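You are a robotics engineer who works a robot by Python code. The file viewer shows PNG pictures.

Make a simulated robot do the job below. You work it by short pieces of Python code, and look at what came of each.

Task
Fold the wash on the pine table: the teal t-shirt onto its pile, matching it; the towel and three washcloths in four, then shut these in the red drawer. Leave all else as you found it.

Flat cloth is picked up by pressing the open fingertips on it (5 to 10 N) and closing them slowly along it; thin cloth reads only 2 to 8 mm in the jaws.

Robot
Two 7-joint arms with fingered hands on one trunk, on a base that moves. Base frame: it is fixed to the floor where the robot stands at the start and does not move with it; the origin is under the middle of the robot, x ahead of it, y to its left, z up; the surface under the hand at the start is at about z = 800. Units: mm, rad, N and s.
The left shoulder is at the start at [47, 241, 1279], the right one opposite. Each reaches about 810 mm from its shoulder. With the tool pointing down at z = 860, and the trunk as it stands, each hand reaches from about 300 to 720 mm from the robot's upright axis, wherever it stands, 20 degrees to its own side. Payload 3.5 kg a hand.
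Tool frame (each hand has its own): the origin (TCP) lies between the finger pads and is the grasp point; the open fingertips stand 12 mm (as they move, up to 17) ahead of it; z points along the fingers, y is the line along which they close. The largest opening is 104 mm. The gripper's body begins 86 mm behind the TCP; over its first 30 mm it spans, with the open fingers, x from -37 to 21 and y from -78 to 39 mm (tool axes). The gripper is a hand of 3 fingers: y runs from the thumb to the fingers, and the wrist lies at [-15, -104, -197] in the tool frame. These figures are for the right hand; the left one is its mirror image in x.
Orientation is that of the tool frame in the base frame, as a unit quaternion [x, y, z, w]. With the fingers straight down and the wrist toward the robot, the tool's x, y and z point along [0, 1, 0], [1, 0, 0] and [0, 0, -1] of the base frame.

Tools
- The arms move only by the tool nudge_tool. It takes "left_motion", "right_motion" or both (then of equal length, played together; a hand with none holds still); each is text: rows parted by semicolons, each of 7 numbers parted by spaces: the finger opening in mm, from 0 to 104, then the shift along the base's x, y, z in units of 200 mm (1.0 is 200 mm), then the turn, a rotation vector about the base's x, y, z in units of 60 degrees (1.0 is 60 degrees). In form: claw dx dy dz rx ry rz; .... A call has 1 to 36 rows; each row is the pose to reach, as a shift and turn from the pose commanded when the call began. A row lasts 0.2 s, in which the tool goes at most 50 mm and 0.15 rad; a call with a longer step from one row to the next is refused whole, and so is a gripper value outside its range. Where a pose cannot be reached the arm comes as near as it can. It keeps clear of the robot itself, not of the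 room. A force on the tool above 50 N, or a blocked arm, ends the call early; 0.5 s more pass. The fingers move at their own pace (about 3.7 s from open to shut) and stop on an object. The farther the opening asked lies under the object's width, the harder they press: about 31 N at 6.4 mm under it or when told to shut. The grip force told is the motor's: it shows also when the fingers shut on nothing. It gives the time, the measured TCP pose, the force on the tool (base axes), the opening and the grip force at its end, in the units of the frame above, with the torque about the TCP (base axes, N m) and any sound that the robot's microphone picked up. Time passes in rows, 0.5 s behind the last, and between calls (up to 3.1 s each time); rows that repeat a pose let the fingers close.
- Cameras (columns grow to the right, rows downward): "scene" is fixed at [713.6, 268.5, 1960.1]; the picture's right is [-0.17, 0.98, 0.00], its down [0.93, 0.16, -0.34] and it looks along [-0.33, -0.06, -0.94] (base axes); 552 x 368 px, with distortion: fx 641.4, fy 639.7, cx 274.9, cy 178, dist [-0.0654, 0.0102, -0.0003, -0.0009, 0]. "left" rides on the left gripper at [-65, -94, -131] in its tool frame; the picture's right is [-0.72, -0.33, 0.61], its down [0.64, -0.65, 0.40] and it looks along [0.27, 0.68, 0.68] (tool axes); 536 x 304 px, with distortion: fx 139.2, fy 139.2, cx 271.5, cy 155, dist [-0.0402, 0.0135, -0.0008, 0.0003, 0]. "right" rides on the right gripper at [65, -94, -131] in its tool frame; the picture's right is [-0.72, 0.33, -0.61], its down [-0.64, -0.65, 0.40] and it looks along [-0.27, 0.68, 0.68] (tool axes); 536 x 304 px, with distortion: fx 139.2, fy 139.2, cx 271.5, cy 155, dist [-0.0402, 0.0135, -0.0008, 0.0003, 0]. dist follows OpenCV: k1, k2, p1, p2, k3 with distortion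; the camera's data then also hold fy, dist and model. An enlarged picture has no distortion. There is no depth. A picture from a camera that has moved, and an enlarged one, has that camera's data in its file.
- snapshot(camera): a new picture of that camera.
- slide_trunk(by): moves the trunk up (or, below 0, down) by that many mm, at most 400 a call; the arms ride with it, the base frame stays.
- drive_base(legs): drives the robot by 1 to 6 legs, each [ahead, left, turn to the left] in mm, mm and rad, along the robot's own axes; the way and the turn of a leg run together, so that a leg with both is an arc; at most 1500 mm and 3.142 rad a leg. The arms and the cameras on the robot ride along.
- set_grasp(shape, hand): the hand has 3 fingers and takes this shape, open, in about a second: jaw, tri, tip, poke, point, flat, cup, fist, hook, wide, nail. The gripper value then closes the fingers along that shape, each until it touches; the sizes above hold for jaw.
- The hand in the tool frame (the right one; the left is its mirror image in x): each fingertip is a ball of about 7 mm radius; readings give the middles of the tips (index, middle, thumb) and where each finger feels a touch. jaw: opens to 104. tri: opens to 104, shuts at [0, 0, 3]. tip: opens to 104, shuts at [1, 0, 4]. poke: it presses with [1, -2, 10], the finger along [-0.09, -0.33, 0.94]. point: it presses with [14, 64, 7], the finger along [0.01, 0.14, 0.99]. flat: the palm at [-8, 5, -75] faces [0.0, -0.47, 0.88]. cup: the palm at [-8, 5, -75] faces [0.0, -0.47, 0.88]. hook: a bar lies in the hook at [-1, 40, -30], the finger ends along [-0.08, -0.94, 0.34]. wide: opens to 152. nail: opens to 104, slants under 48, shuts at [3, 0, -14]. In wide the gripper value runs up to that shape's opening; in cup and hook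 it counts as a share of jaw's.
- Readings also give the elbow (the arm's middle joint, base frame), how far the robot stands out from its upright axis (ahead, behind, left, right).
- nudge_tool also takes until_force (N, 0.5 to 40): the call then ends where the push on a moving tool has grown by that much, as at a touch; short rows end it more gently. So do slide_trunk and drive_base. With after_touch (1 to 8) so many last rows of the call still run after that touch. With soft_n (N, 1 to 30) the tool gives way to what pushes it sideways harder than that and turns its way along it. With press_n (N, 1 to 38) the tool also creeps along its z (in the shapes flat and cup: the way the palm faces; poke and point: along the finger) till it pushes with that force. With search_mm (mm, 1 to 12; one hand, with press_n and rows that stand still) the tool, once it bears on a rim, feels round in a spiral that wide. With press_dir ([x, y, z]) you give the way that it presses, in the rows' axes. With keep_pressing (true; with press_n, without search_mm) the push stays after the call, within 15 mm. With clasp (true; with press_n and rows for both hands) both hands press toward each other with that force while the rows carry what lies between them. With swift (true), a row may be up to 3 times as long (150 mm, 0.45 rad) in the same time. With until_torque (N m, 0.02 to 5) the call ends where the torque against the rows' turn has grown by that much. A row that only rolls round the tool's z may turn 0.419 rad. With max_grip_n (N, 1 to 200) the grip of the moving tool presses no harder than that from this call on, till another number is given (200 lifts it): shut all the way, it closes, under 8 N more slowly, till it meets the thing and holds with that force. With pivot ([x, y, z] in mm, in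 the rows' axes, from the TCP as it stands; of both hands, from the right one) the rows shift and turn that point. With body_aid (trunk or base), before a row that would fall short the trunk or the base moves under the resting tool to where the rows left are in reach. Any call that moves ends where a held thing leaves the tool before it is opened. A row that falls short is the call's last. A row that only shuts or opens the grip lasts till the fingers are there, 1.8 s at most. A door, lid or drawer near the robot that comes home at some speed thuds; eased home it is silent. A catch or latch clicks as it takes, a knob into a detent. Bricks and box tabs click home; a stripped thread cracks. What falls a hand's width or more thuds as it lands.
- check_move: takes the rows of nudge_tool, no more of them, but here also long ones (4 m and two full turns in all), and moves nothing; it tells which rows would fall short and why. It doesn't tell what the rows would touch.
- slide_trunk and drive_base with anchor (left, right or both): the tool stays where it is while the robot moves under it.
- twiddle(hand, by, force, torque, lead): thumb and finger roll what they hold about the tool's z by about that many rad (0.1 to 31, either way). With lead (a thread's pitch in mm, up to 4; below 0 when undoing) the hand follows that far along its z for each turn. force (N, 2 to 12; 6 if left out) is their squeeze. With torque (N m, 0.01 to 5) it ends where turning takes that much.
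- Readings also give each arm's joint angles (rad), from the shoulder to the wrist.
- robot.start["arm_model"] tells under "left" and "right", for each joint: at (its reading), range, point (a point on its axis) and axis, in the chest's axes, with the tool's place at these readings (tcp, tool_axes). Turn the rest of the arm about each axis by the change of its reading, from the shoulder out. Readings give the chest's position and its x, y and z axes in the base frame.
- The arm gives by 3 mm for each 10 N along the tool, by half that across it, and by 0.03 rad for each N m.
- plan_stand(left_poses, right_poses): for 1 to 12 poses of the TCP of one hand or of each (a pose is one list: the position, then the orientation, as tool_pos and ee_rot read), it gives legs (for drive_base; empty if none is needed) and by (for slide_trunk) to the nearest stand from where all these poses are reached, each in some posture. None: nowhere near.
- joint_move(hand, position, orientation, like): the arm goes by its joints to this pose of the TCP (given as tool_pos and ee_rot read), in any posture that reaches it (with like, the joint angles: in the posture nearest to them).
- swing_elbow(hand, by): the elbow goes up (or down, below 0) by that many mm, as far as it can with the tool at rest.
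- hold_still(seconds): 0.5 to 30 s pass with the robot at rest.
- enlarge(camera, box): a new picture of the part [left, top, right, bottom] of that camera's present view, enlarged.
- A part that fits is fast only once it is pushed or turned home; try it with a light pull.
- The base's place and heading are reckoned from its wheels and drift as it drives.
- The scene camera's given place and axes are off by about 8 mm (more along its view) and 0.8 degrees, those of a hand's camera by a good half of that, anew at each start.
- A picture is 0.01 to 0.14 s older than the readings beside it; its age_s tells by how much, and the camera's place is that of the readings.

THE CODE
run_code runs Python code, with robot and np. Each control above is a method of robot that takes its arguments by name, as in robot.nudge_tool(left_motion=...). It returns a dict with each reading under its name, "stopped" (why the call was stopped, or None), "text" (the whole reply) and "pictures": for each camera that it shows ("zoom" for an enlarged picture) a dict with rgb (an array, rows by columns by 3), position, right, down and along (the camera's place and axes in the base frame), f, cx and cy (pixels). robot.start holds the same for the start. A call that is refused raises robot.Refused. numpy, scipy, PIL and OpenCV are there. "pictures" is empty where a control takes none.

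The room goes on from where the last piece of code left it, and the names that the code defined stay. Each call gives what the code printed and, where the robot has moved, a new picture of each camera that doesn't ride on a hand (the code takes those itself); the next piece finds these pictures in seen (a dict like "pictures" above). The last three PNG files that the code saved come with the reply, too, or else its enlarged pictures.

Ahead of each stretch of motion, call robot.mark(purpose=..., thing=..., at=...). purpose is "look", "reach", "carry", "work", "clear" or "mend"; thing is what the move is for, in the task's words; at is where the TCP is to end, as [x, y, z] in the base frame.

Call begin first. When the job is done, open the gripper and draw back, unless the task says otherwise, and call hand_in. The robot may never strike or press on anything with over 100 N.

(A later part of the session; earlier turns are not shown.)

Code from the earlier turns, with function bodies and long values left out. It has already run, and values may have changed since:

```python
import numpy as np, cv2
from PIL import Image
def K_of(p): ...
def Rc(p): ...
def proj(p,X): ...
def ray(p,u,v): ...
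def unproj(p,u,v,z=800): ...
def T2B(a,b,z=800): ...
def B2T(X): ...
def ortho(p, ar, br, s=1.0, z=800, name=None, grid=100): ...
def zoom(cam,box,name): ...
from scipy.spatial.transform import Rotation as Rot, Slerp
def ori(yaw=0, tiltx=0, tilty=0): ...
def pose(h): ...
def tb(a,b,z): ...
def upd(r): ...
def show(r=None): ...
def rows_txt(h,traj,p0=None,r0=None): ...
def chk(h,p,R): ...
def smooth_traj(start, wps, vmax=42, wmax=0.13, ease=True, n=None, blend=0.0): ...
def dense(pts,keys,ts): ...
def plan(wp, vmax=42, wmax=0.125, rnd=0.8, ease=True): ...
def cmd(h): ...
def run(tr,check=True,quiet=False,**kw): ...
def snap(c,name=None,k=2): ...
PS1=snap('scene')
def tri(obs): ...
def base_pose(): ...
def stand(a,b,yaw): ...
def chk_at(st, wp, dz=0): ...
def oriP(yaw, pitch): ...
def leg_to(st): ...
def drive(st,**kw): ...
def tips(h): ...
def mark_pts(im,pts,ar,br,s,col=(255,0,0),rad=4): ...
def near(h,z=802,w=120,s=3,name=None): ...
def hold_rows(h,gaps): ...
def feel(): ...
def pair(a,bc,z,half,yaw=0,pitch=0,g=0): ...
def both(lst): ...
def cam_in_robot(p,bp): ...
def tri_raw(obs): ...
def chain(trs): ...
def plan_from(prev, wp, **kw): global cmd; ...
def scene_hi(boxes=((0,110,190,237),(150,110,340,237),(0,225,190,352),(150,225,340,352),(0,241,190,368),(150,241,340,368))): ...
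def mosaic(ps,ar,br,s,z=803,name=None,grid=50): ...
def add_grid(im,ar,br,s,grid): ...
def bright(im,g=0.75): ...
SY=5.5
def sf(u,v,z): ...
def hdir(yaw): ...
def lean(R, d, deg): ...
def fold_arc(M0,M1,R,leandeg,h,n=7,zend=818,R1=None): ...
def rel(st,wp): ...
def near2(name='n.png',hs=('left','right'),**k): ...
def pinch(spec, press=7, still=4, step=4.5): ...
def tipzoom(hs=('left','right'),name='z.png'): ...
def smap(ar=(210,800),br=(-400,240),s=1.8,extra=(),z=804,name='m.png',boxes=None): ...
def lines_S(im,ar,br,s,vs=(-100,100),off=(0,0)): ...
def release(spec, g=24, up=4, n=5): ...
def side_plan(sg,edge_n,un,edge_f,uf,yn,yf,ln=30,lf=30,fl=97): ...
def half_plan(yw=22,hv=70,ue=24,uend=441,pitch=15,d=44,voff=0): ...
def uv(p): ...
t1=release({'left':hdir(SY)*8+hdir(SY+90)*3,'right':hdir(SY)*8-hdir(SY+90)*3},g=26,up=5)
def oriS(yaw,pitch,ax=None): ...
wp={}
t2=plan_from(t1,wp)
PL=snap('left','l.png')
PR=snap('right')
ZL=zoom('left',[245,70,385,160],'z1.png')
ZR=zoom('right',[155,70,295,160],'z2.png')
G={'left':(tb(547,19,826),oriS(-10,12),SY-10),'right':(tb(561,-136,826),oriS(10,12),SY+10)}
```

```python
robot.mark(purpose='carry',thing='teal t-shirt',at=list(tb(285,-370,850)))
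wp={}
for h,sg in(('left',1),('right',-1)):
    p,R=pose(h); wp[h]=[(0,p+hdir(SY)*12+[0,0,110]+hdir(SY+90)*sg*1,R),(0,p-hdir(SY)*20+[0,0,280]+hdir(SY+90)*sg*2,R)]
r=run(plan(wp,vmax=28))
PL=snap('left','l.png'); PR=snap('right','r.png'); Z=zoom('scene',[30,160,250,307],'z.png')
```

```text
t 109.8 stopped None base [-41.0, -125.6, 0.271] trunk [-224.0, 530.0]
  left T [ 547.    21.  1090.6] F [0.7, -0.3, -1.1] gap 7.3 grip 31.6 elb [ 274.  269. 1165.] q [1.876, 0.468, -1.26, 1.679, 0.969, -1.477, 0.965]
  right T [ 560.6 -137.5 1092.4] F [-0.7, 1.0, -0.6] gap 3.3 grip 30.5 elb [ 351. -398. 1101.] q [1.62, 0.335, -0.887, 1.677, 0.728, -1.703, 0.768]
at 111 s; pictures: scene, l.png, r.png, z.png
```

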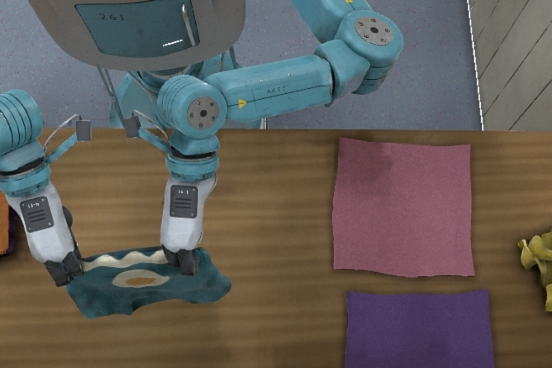

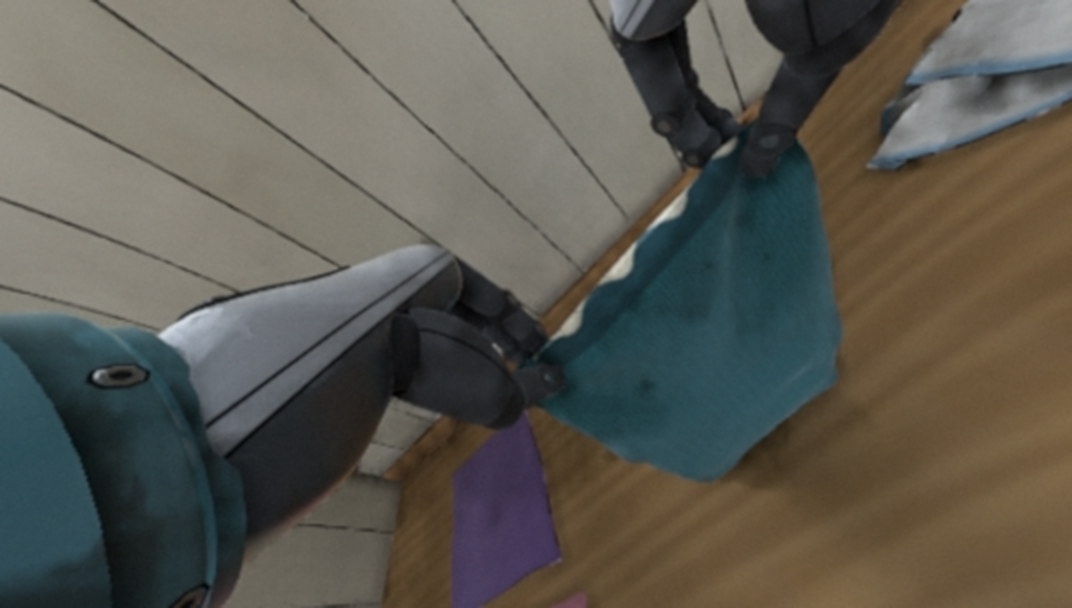

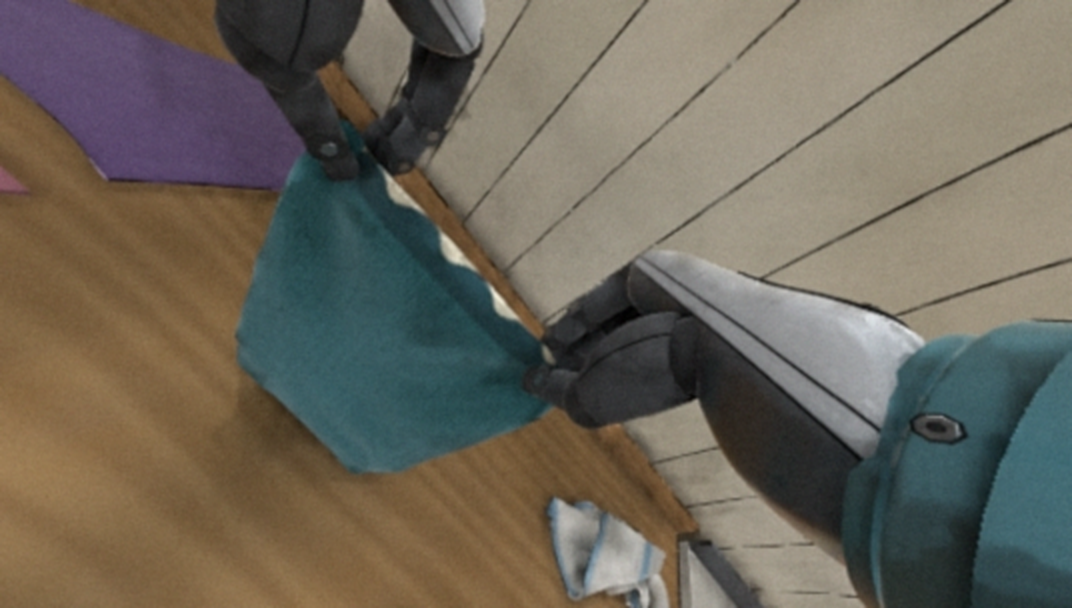

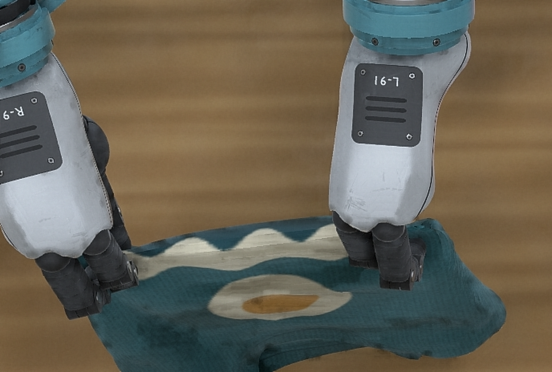

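```python
print(tri([(PL,355,240),(PR,120,180)]),tri([(PL,418,192),(PR,178,236)]))
Z=zoom('scene',[55,225,245,352],'z.png')
PY=2.7; PO=np.array([268.,-446])   # middle of the pile's near edge
def pf(u,v,z):
    c,s=np.cos(np.radians(PY)),np.sin(np.radians(PY)); return tb(PO[0]+u*c-v*s,PO[1]+u*s+v*c,z)
def lay(u,z,pt,vo=0): return tuple((0,pf(u,vo+sg*79.5,z),oriS(-sg*10,pt,PY)) for sg in(1,-1))
for sa in(-100,-140,-180):
    w=both([lay(270,1090,12),lay(270,1055,12),lay(190,1035,18),lay(100,960,30),lay(30,870,45)])
    print(sa,chk_at(stand(sa,-465,PY),w)[:300])
```

```text
(array([537.5,  39.5, 796. ]), [2.0, 2.0]) (array([ 556.2, -137.5,  762.4]), [0.8, 0.8])
-100 left hand would fall short: row 4, 5 (row 4: joint 4 at its end (1 is at the shoulder); short by 3.0 mm and 0.0 rad; the last pose is in reach with the trunk moved by 50.0 mm; with body_aid the robot looks for a place from which the rows are in reach)
right hand would fall short: row 5 (row 5: joint
-140 every row is in reach
-180 every row is in reach
at 111 s; pictures: scene, z.png
```

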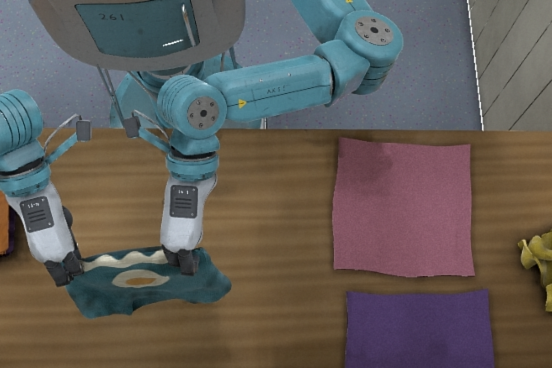

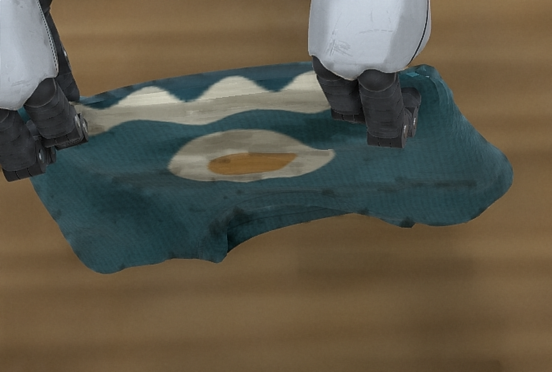

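```python
PS=snap('scene')
print('left bulge',tri([(Z,512,175),(PR,119,172)]))
print('right bulge',tri([(Z,100,272),(PL,421,165)]))
for z in (850,880,920): print(z,[np.round(B2T(unproj(Z,u,v,z)))[:2] for u,v in((512,175),(408,227),(219,262),(100,272))])
ZL=zoom('left',[260,60,440,250],'z1.png'); ZR=zoom('right',[100,50,280,250],'z2.png')
Image.fromarray(bright(np.hstack([ZL['rgb'],ZR['rgb']]),0.6)).resize((1500,int(1500*ZL['rgb'].shape[0]/(2*ZL['rgb'].shape[1]))),Image.LANCZOS).save('z1.png')
Image.fromarray(bright(Z['rgb'],0.6)).resize((1104,744),Image.LANCZOS).save('z2.png')
```

```text
left bulge (array([542.1,  59.2, 793.9]), [2.3, 2.3])
right bulge (array([ 597.1, -201.1,  758.1]), [4.1, 4.1])
850 [array([551.,  65.]), array([582.,   3.]), array([ 602., -109.]), array([ 608., -179.])]
880 [array([556.,  67.]), array([586.,   7.]), array([ 606., -102.]), array([ 612., -170.])]
920 [array([563.,  69.]), array([592.,  12.]), array([612., -93.]), array([ 617., -159.])]
at 111 s; pictures: z1.png, z2.png
```

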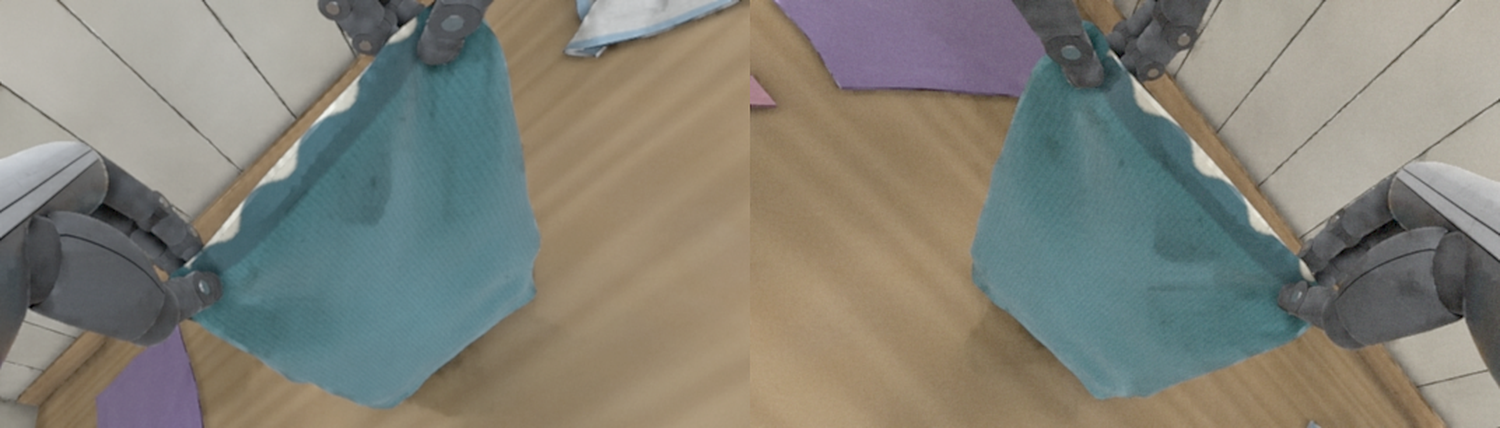

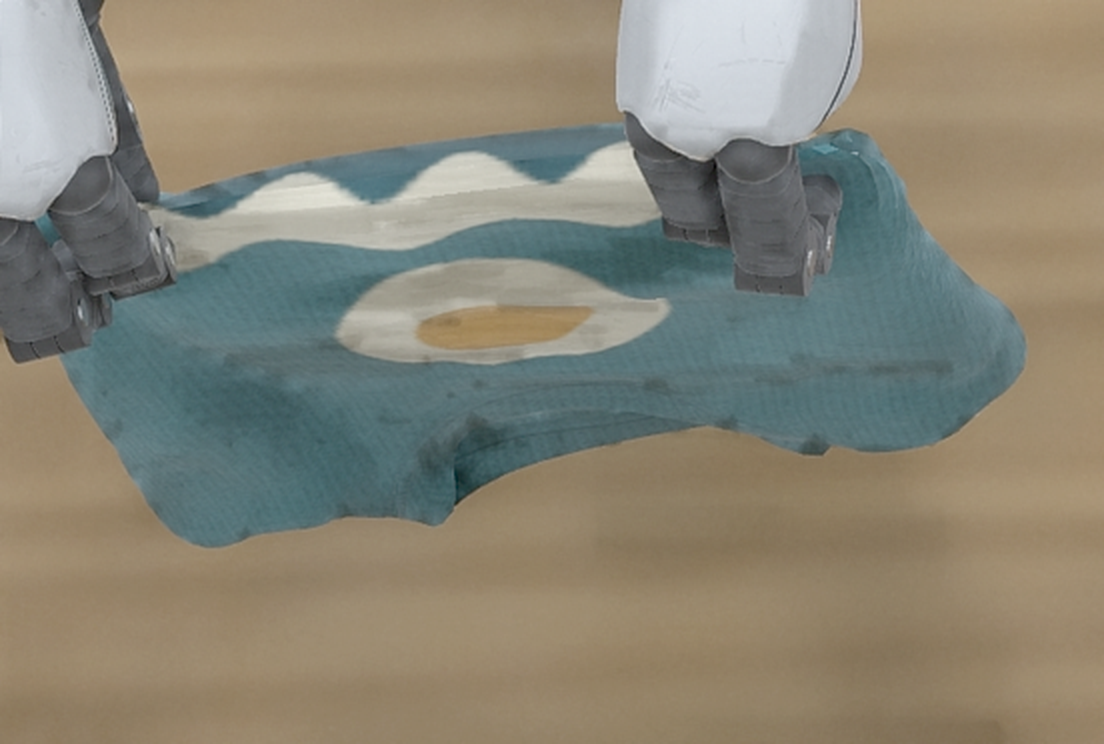

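```python
st=stand(-140,-465,PY)
pre=rel(st,both([lay(270,1105,12)]))
r=run(plan(pre,vmax=25))
r=drive(st)
PL=snap('left','l.png'); PR=snap('right','r.png')
Image.fromarray(bright(np.hstack([ortho(PL,(200,600),(-620,-280),2,z=835,grid=50),ortho(PR,(200,600),(-620,-280),2,z=835,grid=50)]))).save('n.png')
```

```text
t 112.6 stopped None base [-41.0, -125.6, 0.271] trunk [-224.0, 530.0]
  left T [ 605.4   27.5 1105.1] F [-0.1, 0.0, -0.8] gap 7.3 grip 31.3 elb [ 286.  238. 1176.] q [1.913, 0.36, -1.274, 1.353, 0.997, -1.358, 0.785]
  right T [ 621.  -130.5 1105.4] F [-0.1, 0.8, -0.4] gap 3.3 grip 30.9 elb [ 355. -370. 1121.] q [1.695, 0.241, -0.892, 1.349, 0.71, -1.55, 0.614]
t 115.5 stopped None base [-50.4, -484.6, 0.21] trunk [-224.0, 530.0]
  left T [ 538.5 -360.1 1105.2] F [0.6, -0.2, -0.8] gap 7.3 grip 30.9 elb [ 230. -133. 1176.] q [1.915, 0.356, -1.278, 1.349, 0.995, -1.36, 0.782]
  right T [ 544.9 -519.3 1104.5] F [0.1, 1.1, -0.1] gap 3.3 grip 30.9 elb [ 266. -743. 1121.] q [1.693, 0.241, -0.894, 1.349, 0.703, -1.552, 0.623]
  base T [-133.8 -468.5    0. ] 2.03
at 117 s; pictures: scene, l.png, r.png, n.png
```

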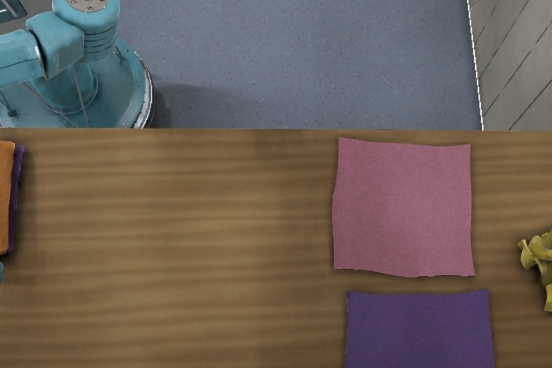

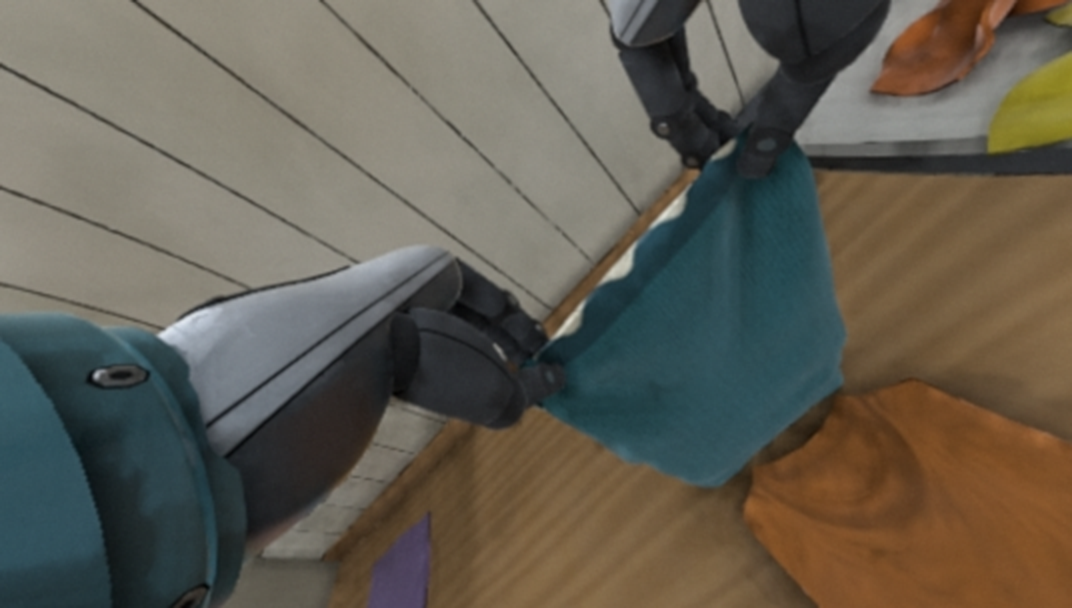

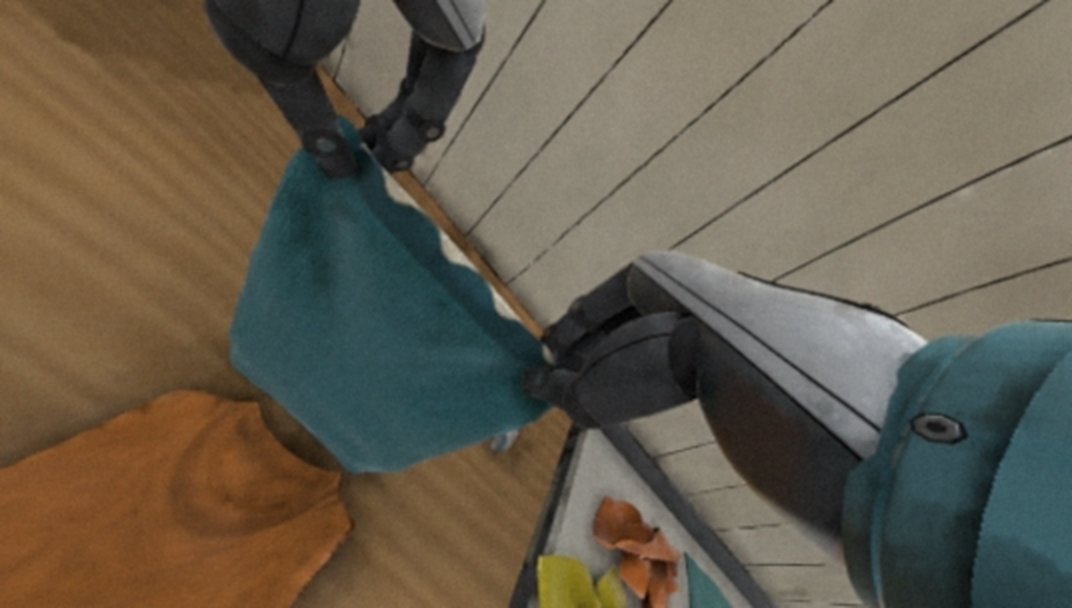

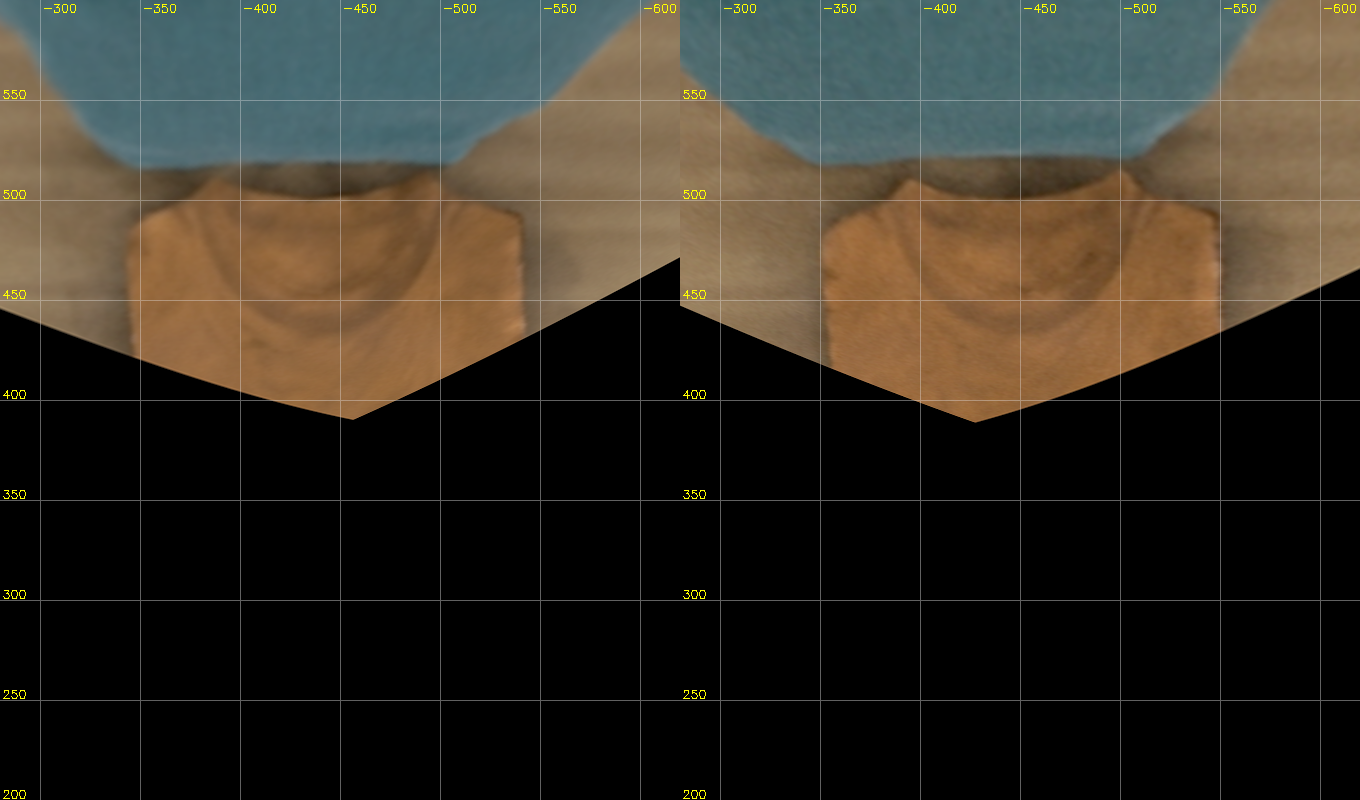

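```python
PO=np.array([268.,-456])
w=both([lay(296,1092,12,-8),lay(296,1062,12,-10)])
r=run(plan(w,vmax=18))
PL=snap('left'); PR=snap('right')
Image.fromarray(bright(np.hstack([ortho(PL,(400,650),(-620,-280),2,z=835,grid=50),ortho(PR,(400,650),(-620,-280),2,z=835,grid=50)]))).save('n0.png')
w=both([lay(250,1055,14,-10),lay(195,1025,18,-8),lay(140,975,25,-5)])
r=run(plan(w,vmax=18))
PL=snap('left','l.png'); PR=snap('right','r.png')
```

```text
t 117.9 stopped None base [-50.5, -484.9, 0.21] trunk [-224.0, 530.0]
  left T [ 560.2 -373.2 1062. ] F [0.2, 0.4, -0.5] gap 7.3 grip 31.3 elb [ 239. -150. 1154.] q [1.84, 0.3, -1.306, 1.267, 0.923, -1.279, 0.794]
  right T [ 567.6 -531.1 1062.2] F [0.0, 0.3, 0.7] gap 3.3 grip 30.6 elb [ 264. -750. 1097.] q [1.614, 0.264, -0.904, 1.307, 0.675, -1.438, 0.578]
t 121.9 stopped None base [-50.5, -484.9, 0.21] trunk [-224.0, 530.0]
  left T [ 404.4 -374.8  975.2] F [0.4, 0.8, -0.6] gap 7.3 grip 30.9 elb [ 205.  -71. 1092.] q [1.628, 0.586, -1.48, 2.222, 0.412, -1.555, 1.391]
  right T [ 411.5 -534.1  974.4] F [0.3, 0.6, 0.4] gap 2.6 grip 30.9 elb [ 211. -829. 1001.] q [1.236, 0.541, -1.056, 2.241, 0.278, -1.644, 1.025]
at 122 s; pictures: scene, n0.png, l.png, r.png
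```

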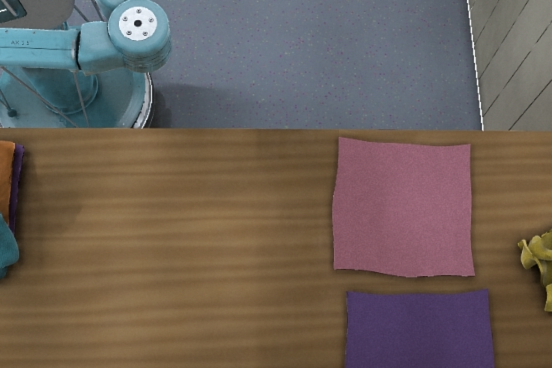

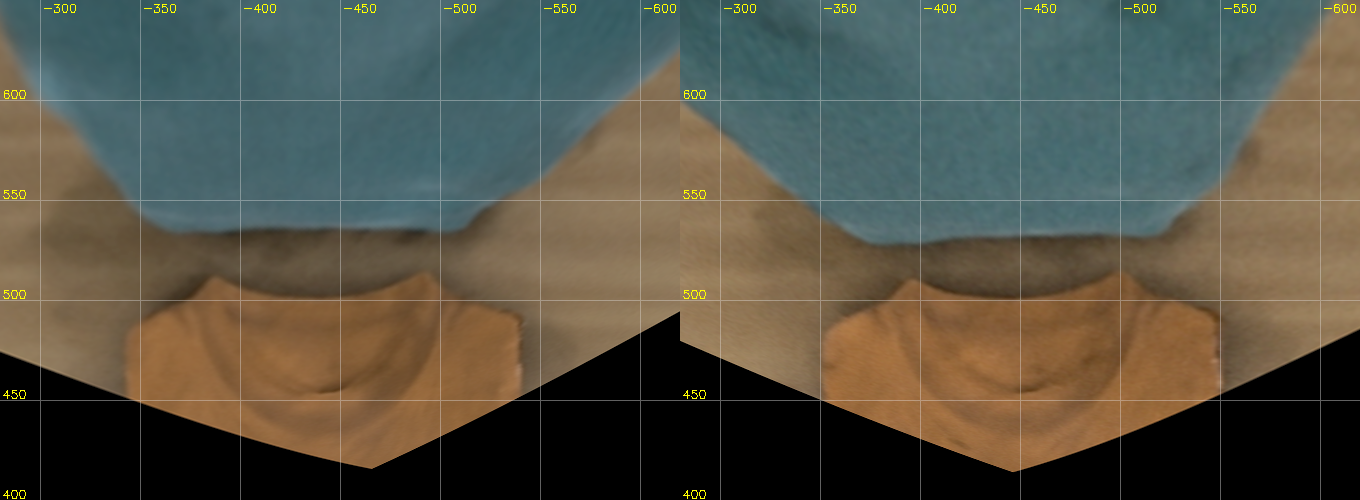

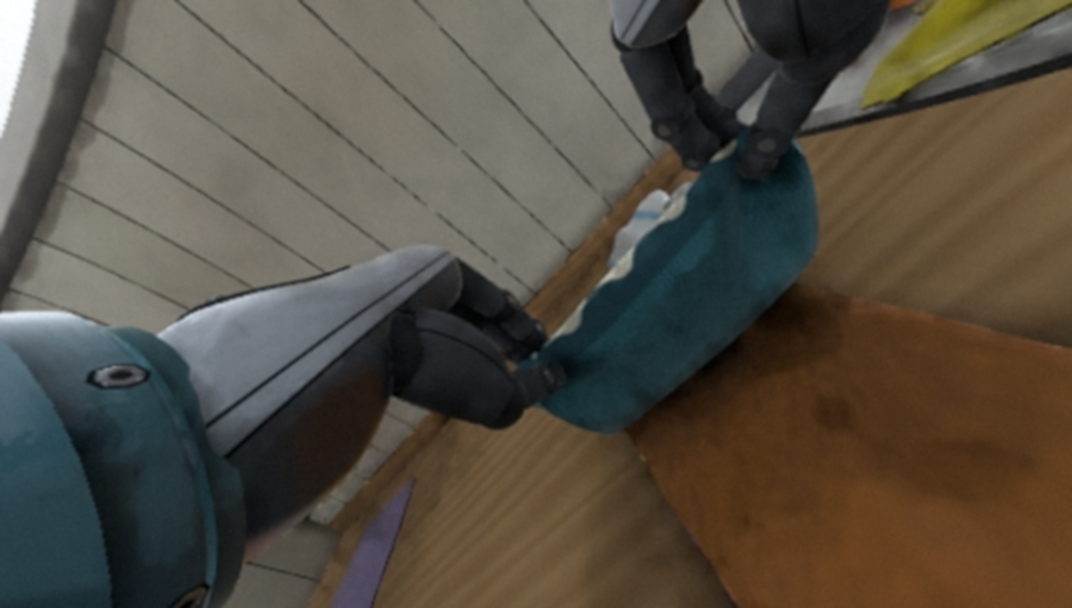

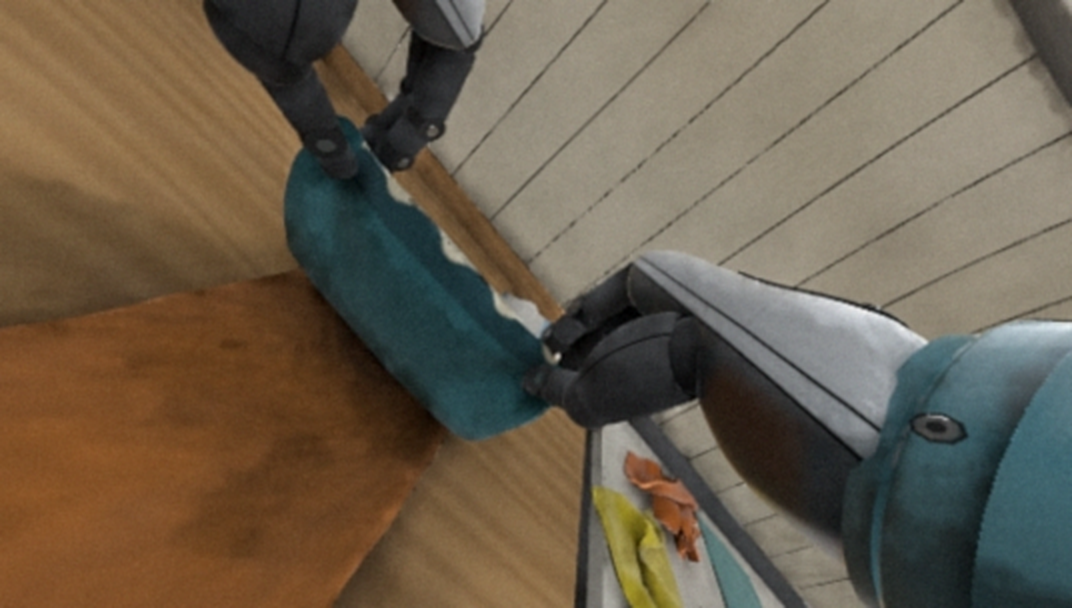

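```python
w=both([lay(85,925,33,-2),lay(45,885,41,0),lay(22,860,45,0)])
r=run(plan(w,vmax=18,wmax=0.06))
PL=snap('left','l.png'); PR=snap('right','r.png'); Z=zoom('scene',[0,120,120,290],'z.png')
```

```text
t 124.8 stopped None base [-50.5, -484.9, 0.21] trunk [-224.0, 530.0]
  left T [ 285.6 -375.6  859.8] F [0.1, 2.5, -0.5] gap 4.3 grip 30.8 elb [156. -86. 957.] q [1.145, 0.531, -1.946, 2.389, -0.705, -1.873, 1.515]
  right T [ 293.5 -534.4  860.5] F [0.4, -0.3, 0.5] gap 2.3 grip 31.0 elb [ 120. -855.  912.] q [0.813, 0.635, -1.625, 2.403, -0.848, -1.618, 1.307]
at 125 s; pictures: scene, l.png, r.png, z.png
```

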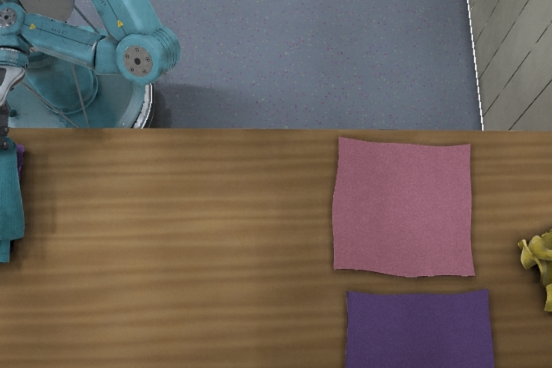

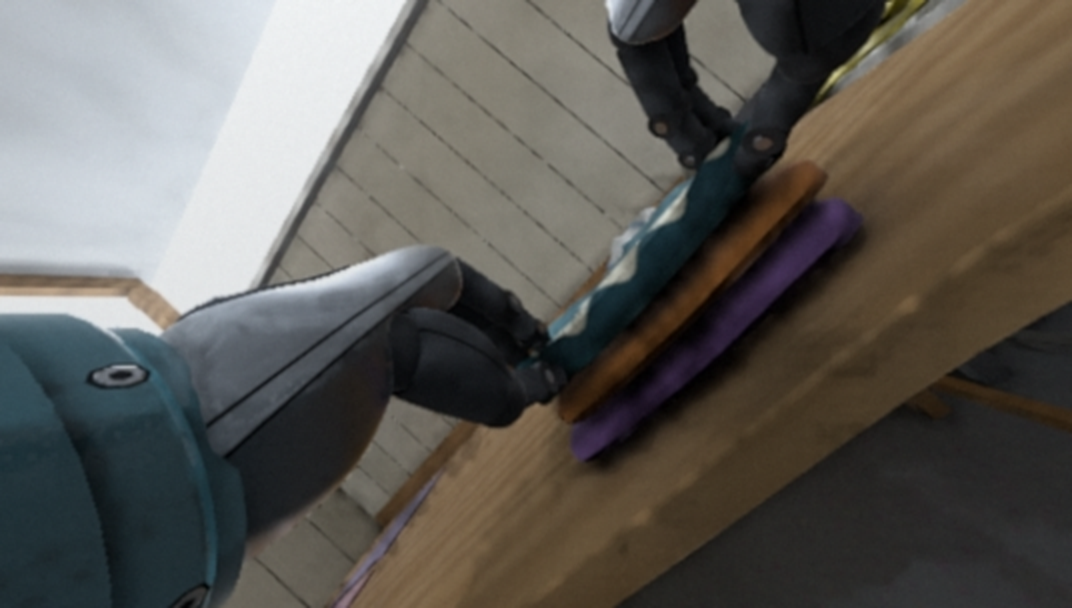

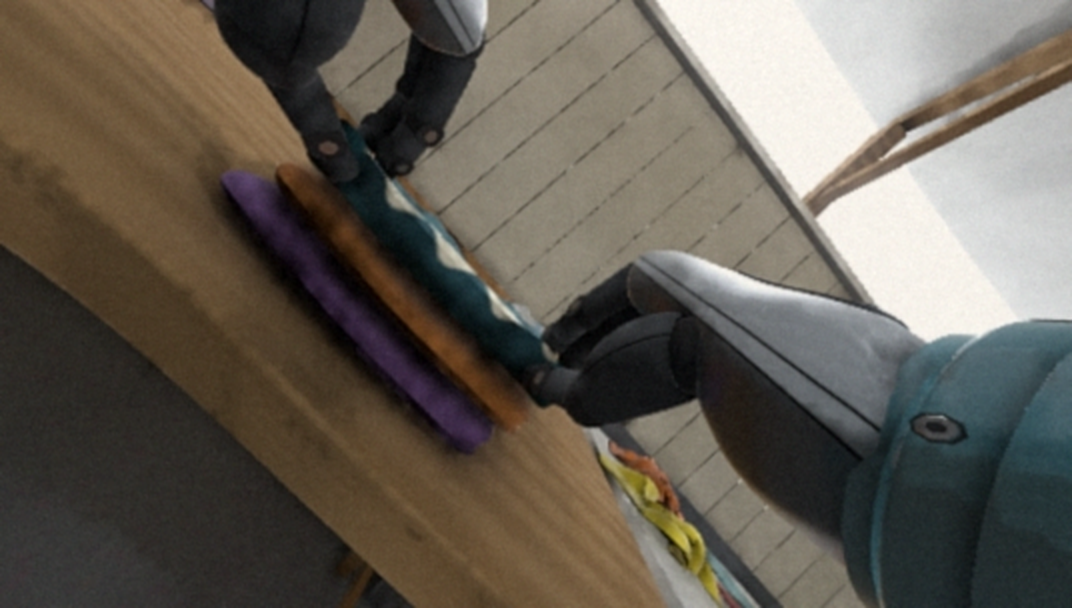

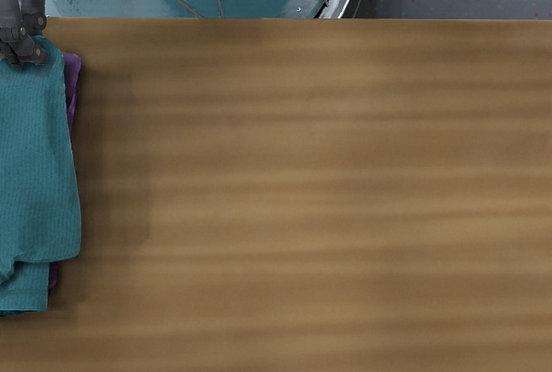

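```python
ims=[ortho(Z,(220,560),(-420,-280),3,z=z,grid=25) for z in(835,855)]
Z0=ortho(PS1,(220,560),(-420,-280),3,z=835,grid=25)
Image.fromarray(bright(np.hstack(ims+[Z0]))).save('n.png')
ZL=zoom('left',[260,60,440,240],'z1.png'); ZR=zoom('right',[100,50,280,230],'z2.png')
Image.fromarray(bright(np.hstack([ZL['rgb'],ZR['rgb']]),0.6)).resize((1500,int(1500*ZL['rgb'].shape[0]/(2*ZL['rgb'].shape[1]))),Image.LANCZOS).save('z1.png')
```

```text
at 125 s; pictures: n.png, z2.png, z1.png
```

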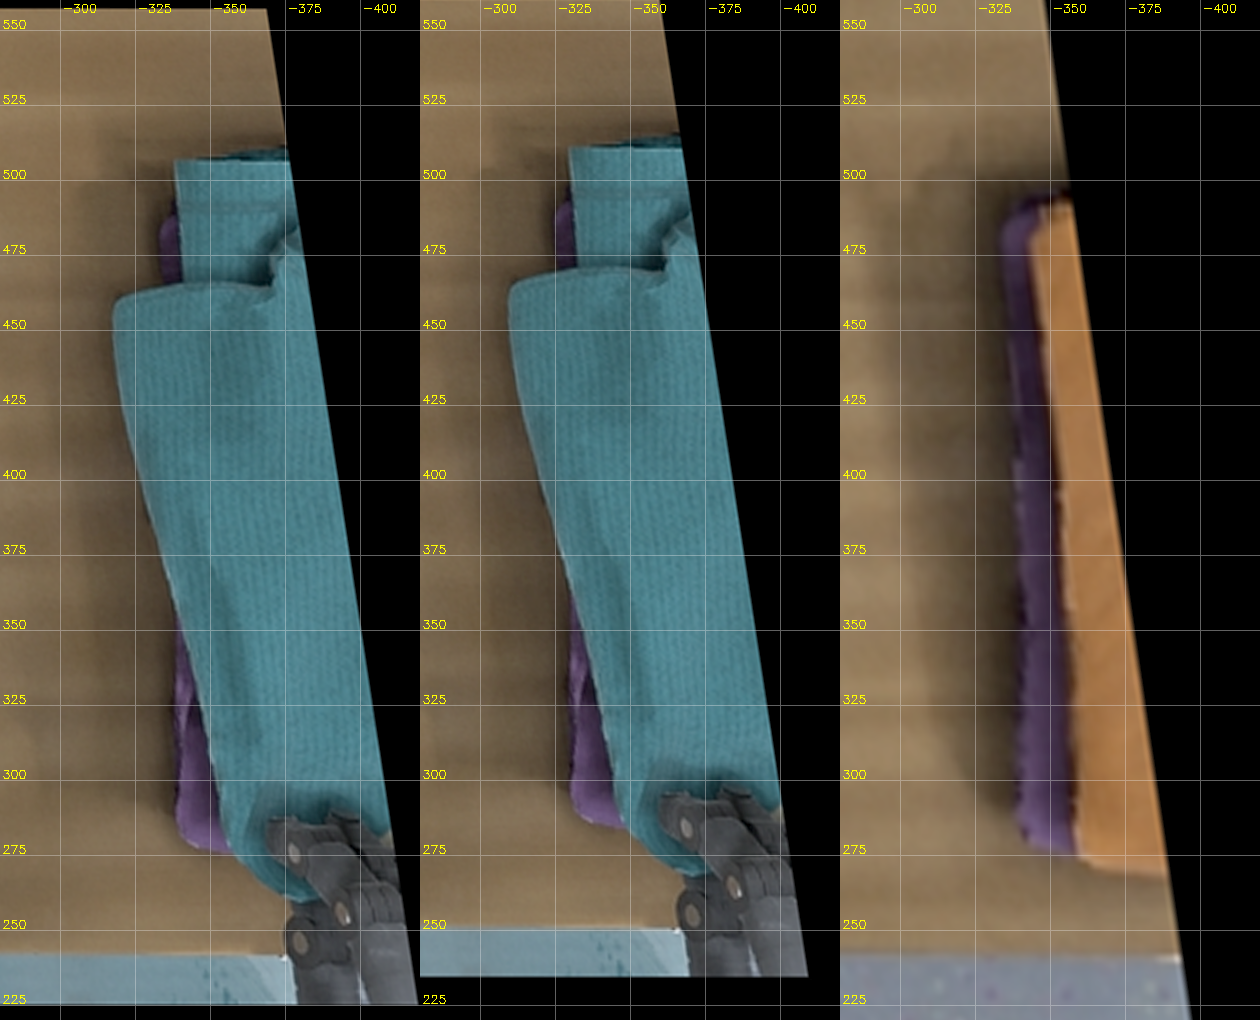

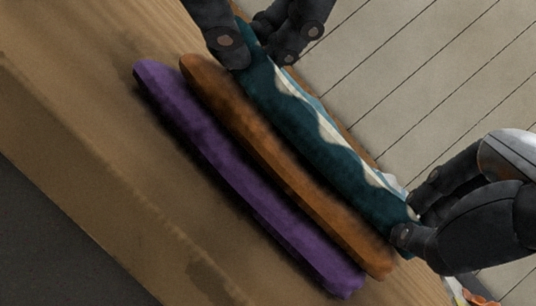

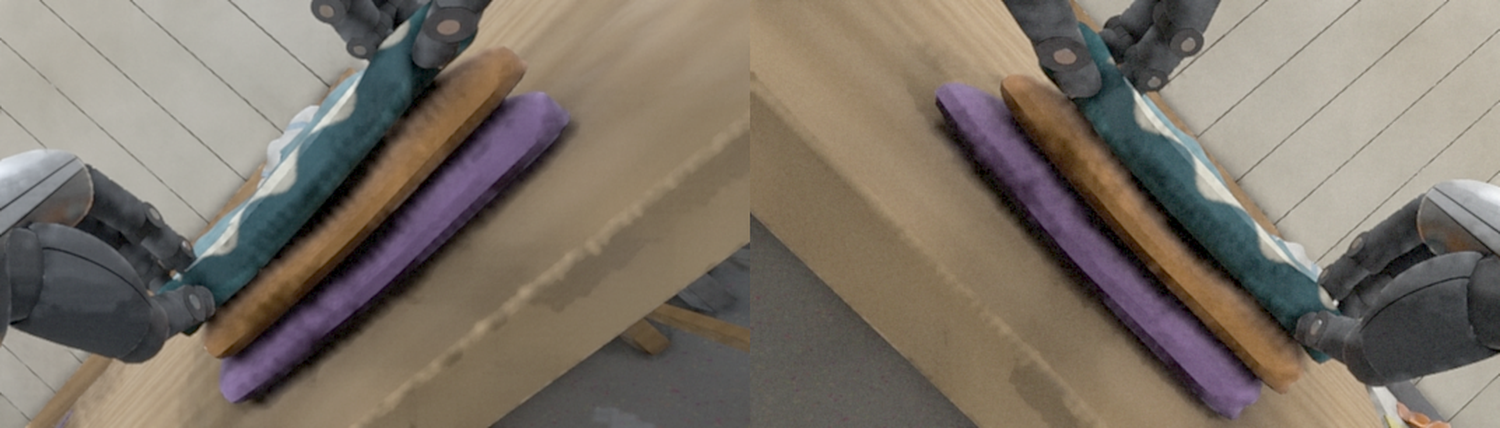

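```python
robot.mark(purpose='clear',thing='teal t-shirt',at=list(pf(200,160,1000)))
t1=release({'left':-hdir(PY)*5,'right':-hdir(PY)*5},g=24,up=3)
wp={}
for h,sg in(('left',1),('right',-1)):
    p,R=t1[h][-1][1:]
    wp[h]=[(30,p-hdir(PY)*24+[0,0,14],R),(36,p-hdir(PY)*15+[0,0,60]+hdir(PY+90)*sg*15,oriS(-sg*10,32,PY)),(40,pf(120,sg*170,1010),oriS(-sg*15,0,PY))]
t2=plan_from(t1,wp,vmax=36)
r=run(chain([t1,t2]))
PL=snap('left','l.png'); PR=snap('right','r.png')
Image.fromarray(bright(np.hstack([ortho(PL,(220,580),(-620,-280),2,z=850,grid=50),ortho(PR,(220,580),(-620,-280),2,z=850,grid=50)]))).save('n.png')
```

```text
left hand would fall short: row 6, 7, 8, 9, 10, 11, 12, 13, 14 (row 6: the arm would meet the robot's body; short by 19.0 mm and 0.0 rad; another posture of the arm reaches the last pose; with body_aid the robot looks for a place from which the rows are in reach)
right hand would fall short: row 6, 7, 8, 9, 10, 11, 12, 13, 14 (row 6: the arm would meet the robot's body; short by 12.0 mm and 0.0 rad; another posture of the arm reaches the last pose; with body_aid the robot looks for a place from which the rows are in reach)
left fingertips at the last pose, as now bent (base frame): [[434.0, -217.0, 1005.0], [432.0, -198.0, 1006.0], [417.0, -213.0, 1009.0]]
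right fingertips at the last pose, as now bent (base frame): [[505.0, -532.0, 1005.0], [511.0, -550.0, 1006.0], [492.0, -542.0, 1009.0]]
Traceback (most recent call last):
  File "code47", line 9, in <module>
    r=run(chain([t1,t2]))
  File "code5", line 42, in run
    if 'fall short' in c: print(c); raise RuntimeError('reach')
                                    ^^^^^^^^^^^^^^^^^^^^^^^^^^^
RuntimeError: reach
at 125 s; pictures: scene
```

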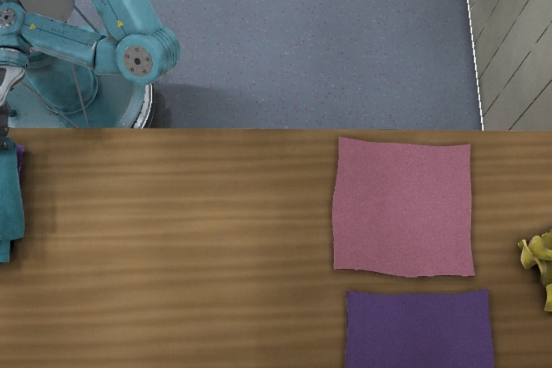

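```python
t1={};wp={}
for h,sg in(('left',1),('right',-1)):
    p,R=pose(h)
    t1[h]=[(26,p-hdir(PY)*k*1.2+[0,0,0.6*k],oriS(-sg*10,45-1.4*k,PY)) for k in range(1,6)]
    p,R=t1[h][-1][1:]
    wp[h]=[(30,p-hdir(PY)*20+[0,0,14]+hdir(PY+90)*sg*8,oriS(-sg*10,27,PY)),(36,p-hdir(PY)*12+[0,0,60]+hdir(PY+90)*sg*25,oriS(-sg*12,18,PY)),(40,pf(120,sg*170,1010),oriS(-sg*15,0,PY))]
t2=plan_from(t1,wp,vmax=36)
r=run(chain([t1,t2]))
PL=snap('left','l.png'); PR=snap('right','r.png')
Image.fromarray(bright(np.hstack([ortho(PL,(220,580),(-620,-280),2,z=850,grid=50),ortho(PR,(220,580),(-620,-280),2,z=850,grid=50)]))).save('n.png')
```

```text
left hand would fall short: row 5, 6, 7, 8, 9, 10, 11, 12, 13, 14 (row 5: the arm would meet the robot's body; short by 3.0 mm and 0.052 rad; another posture of the arm reaches the last pose; with body_aid the robot looks for a place from which the rows are in reach)
right hand would fall short: row 7, 8, 9, 10, 11, 12, 13, 14 (row 7: joint 4 at its end (1 is at the shoulder); short by 19.0 mm and 0.14 rad; another posture of the arm reaches the last pose; with body_aid the robot looks for a place from which the rows are in reach)
left fingertips at the last pose, as now bent (base frame): [[434.0, -217.0, 1005.0], [432.0, -198.0, 1006.0], [417.0, -213.0, 1009.0]]
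right fingertips at the last pose, as now bent (base frame): [[505.0, -532.0, 1005.0], [511.0, -550.0, 1006.0], [492.0, -542.0, 1009.0]]
Traceback (most recent call last):
  File "code48", line 9, in <module>
    r=run(chain([t1,t2]))
  File "code5", line 42, in run
    if 'fall short' in c: print(c); raise RuntimeError('reach')
                                    ^^^^^^^^^^^^^^^^^^^^^^^^^^^
RuntimeError: reach
at 125 s; pictures: scene
```

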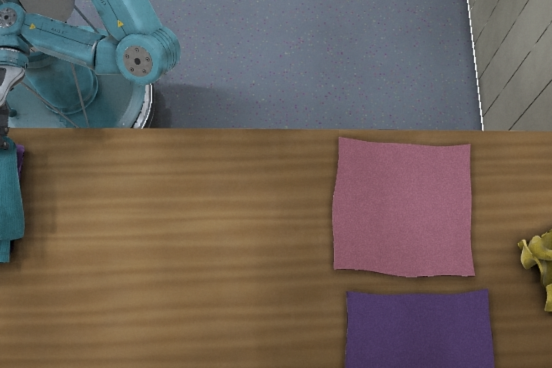

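```python
def chk_tr(tr): 
    n=len(next(iter(tr.values()))); out=[]
    t=robot.check_move(**{h+'_motion':rows_txt(h,v[:36]) for h,v in tr.items()})['text']
    return ' | '.join(l[:170] for l in t.split('\n') if 'fingertips' not in l)
opts={}
for nm,(bk,pt1,pt2) in {'a':(0,40,30),'b':(0,35,20),'c':(4,30,10),'d':(0,45,45)}.items():
    t1={};wp={}
    for h,sg in(('left',1),('right',-1)):
        p,R=pose(h); o=hdir(PY+90)*sg
        t1[h]=[(28,p-hdir(PY)*k*bk/5+[0,0,0.8*k]+o*k*0.6,oriS(-sg*10,45-(45-pt1)*k/5,PY)) for k in range(1,6)]
        p,R=t1[h][-1][1:]
        wp[h]=[(34,p+o*45+[0,0,8],oriS(-sg*12,pt2,PY)),(36,p+hdir(PY)*35+[0,0,55]+o*70,oriS(-sg*14,15,PY)),(40,pf(130,sg*170,1010),oriS(-sg*15,0,PY))]
    opts[nm]=chain([t1,plan_from(t1,wp,vmax=36)]); print(nm,chk_tr(opts[nm]))
```

```text
a left hand would fall short: row 7, 8, 9, 10, 11, 12, 13 (row 7: joint 4 at its end (1 is at the shoulder); short by 25.0 mm and 0.105 rad; another posture of the arm reac | right hand would fall short: row 7, 8, 9, 10, 11, 12, 13 (row 7: joint 4 at its end (1 is at the shoulder); short by 29.0 mm and 0.122 rad; another posture of the arm rea
b left hand would fall short: row 7, 8, 9, 10, 11, 12, 13, 14 (row 7: joint 4 at its end (1 is at the shoulder); short by 18.0 mm and 0.105 rad; another posture of the arm  | right hand would fall short: row 6, 7, 8, 9, 10, 11, 12, 13, 14 (row 6: joint 4 at its end (1 is at the shoulder); short by 3.0 mm and 0.017 rad; another posture of the a
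c left hand would fall short: row 6, 7, 8, 9, 10, 11, 12 (row 6: joint 4 at its end (1 is at the shoulder); short by 3.0 mm and 0.017 rad; another posture of the arm reache | right hand would fall short: row 6, 7, 8, 9, 10, 11, 12, 13 (row 6: joint 4 at its end (1 is at the shoulder); short by 9.0 mm and 0.052 rad; another posture of the arm r
d left hand would fall short: row 8, 9, 10, 11, 12, 13, 14, 15 (row 8: joint 4 at its end (1 is at the shoulder); short by 17.0 mm and 0.122 rad; another posture of the arm | right hand would fall short: row 7, 8, 9, 10, 11, 12, 13, 14, 15 (row 7: joint 4 at its end (1 is at the shoulder); short by 7.0 mm and 0.017 rad; another posture of the
at 125 s; pictures: scene
```

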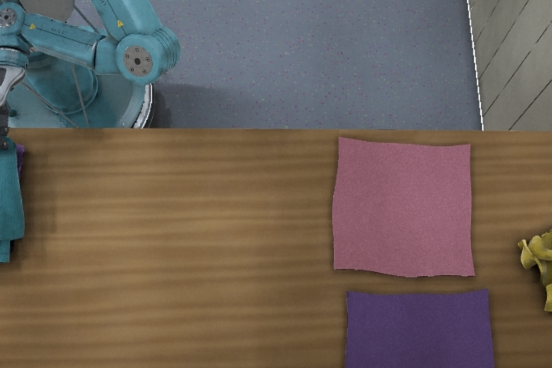

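```python
for nm,(pt1,pt2,yw) in {'a':(15,0,10),'b':(15,-10,10),'c':(15,0,25),'d':(10,-5,20)}.items():
    t1={};wp={}
    for h,sg in(('left',1),('right',-1)):
        p,R=pose(h); o=hdir(PY+90)*sg
        t1[h]=[(min(44,8+k*6),p+[0,0,0.8*k],oriS(-sg*10,45-(45-pt1)*max(0,k-1)/7,PY)) for k in range(1,9)]
        p,R=t1[h][-1][1:]
        wp[h]=[(44,p+[0,0,30]+hdir(PY)*4,oriS(-sg*yw,pt2,PY)),(44,p+hdir(PY)*55+[0,0,75]+o*30,oriS(-sg*yw,pt2,PY)),(44,pf(150,sg*160,1010),oriS(-sg*15,0,PY))]
    opts[nm]=chain([t1,plan_from(t1,wp,vmax=36,wmax=0.11,rnd=0.4)]); print(nm,chk_tr(opts[nm]))
```

```text
a every row is in reach
b every row is in reach
c every row is in reach
d every row is in reach
at 125 s; pictures: scene
```

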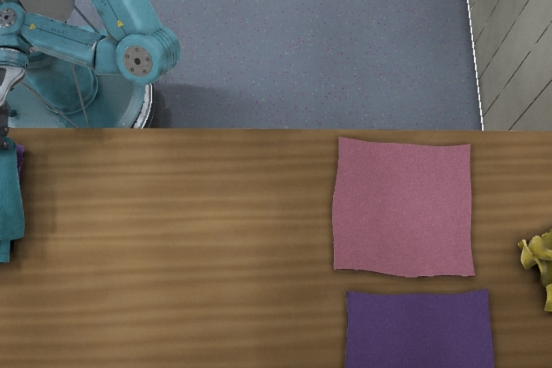

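```python
r=run(opts['a'])
PL=snap('left','l.png'); PR=snap('right','r.png')
Image.fromarray(bright(np.hstack([ortho(PL,(220,580),(-620,-280),2,z=850,grid=50),ortho(PR,(220,580),(-620,-280),2,z=850,grid=50)]))).save('n.png')
```

```text
t 128.7 stopped None base [-50.5, -484.9, 0.21] trunk [-224.0, 530.0]
  left T [ 410.9 -289.  1010. ] F [-0.1, -0.2, 0.3] gap 42.2 grip 0.1 elb [ 185.  -47. 1067.] q [1.464, 0.663, -0.894, 1.941, 0.998, -1.667, 0.761]
  right T [ 426.3 -609.  1009.9] F [-0.7, 0.7, 0.3] gap 43.9 grip 0.0 elb [ 217. -858. 1054.] q [1.408, 0.639, -0.808, 1.922, 0.977, -1.703, 0.695]
at 129 s; pictures: scene, l.png, r.png, n.png
```

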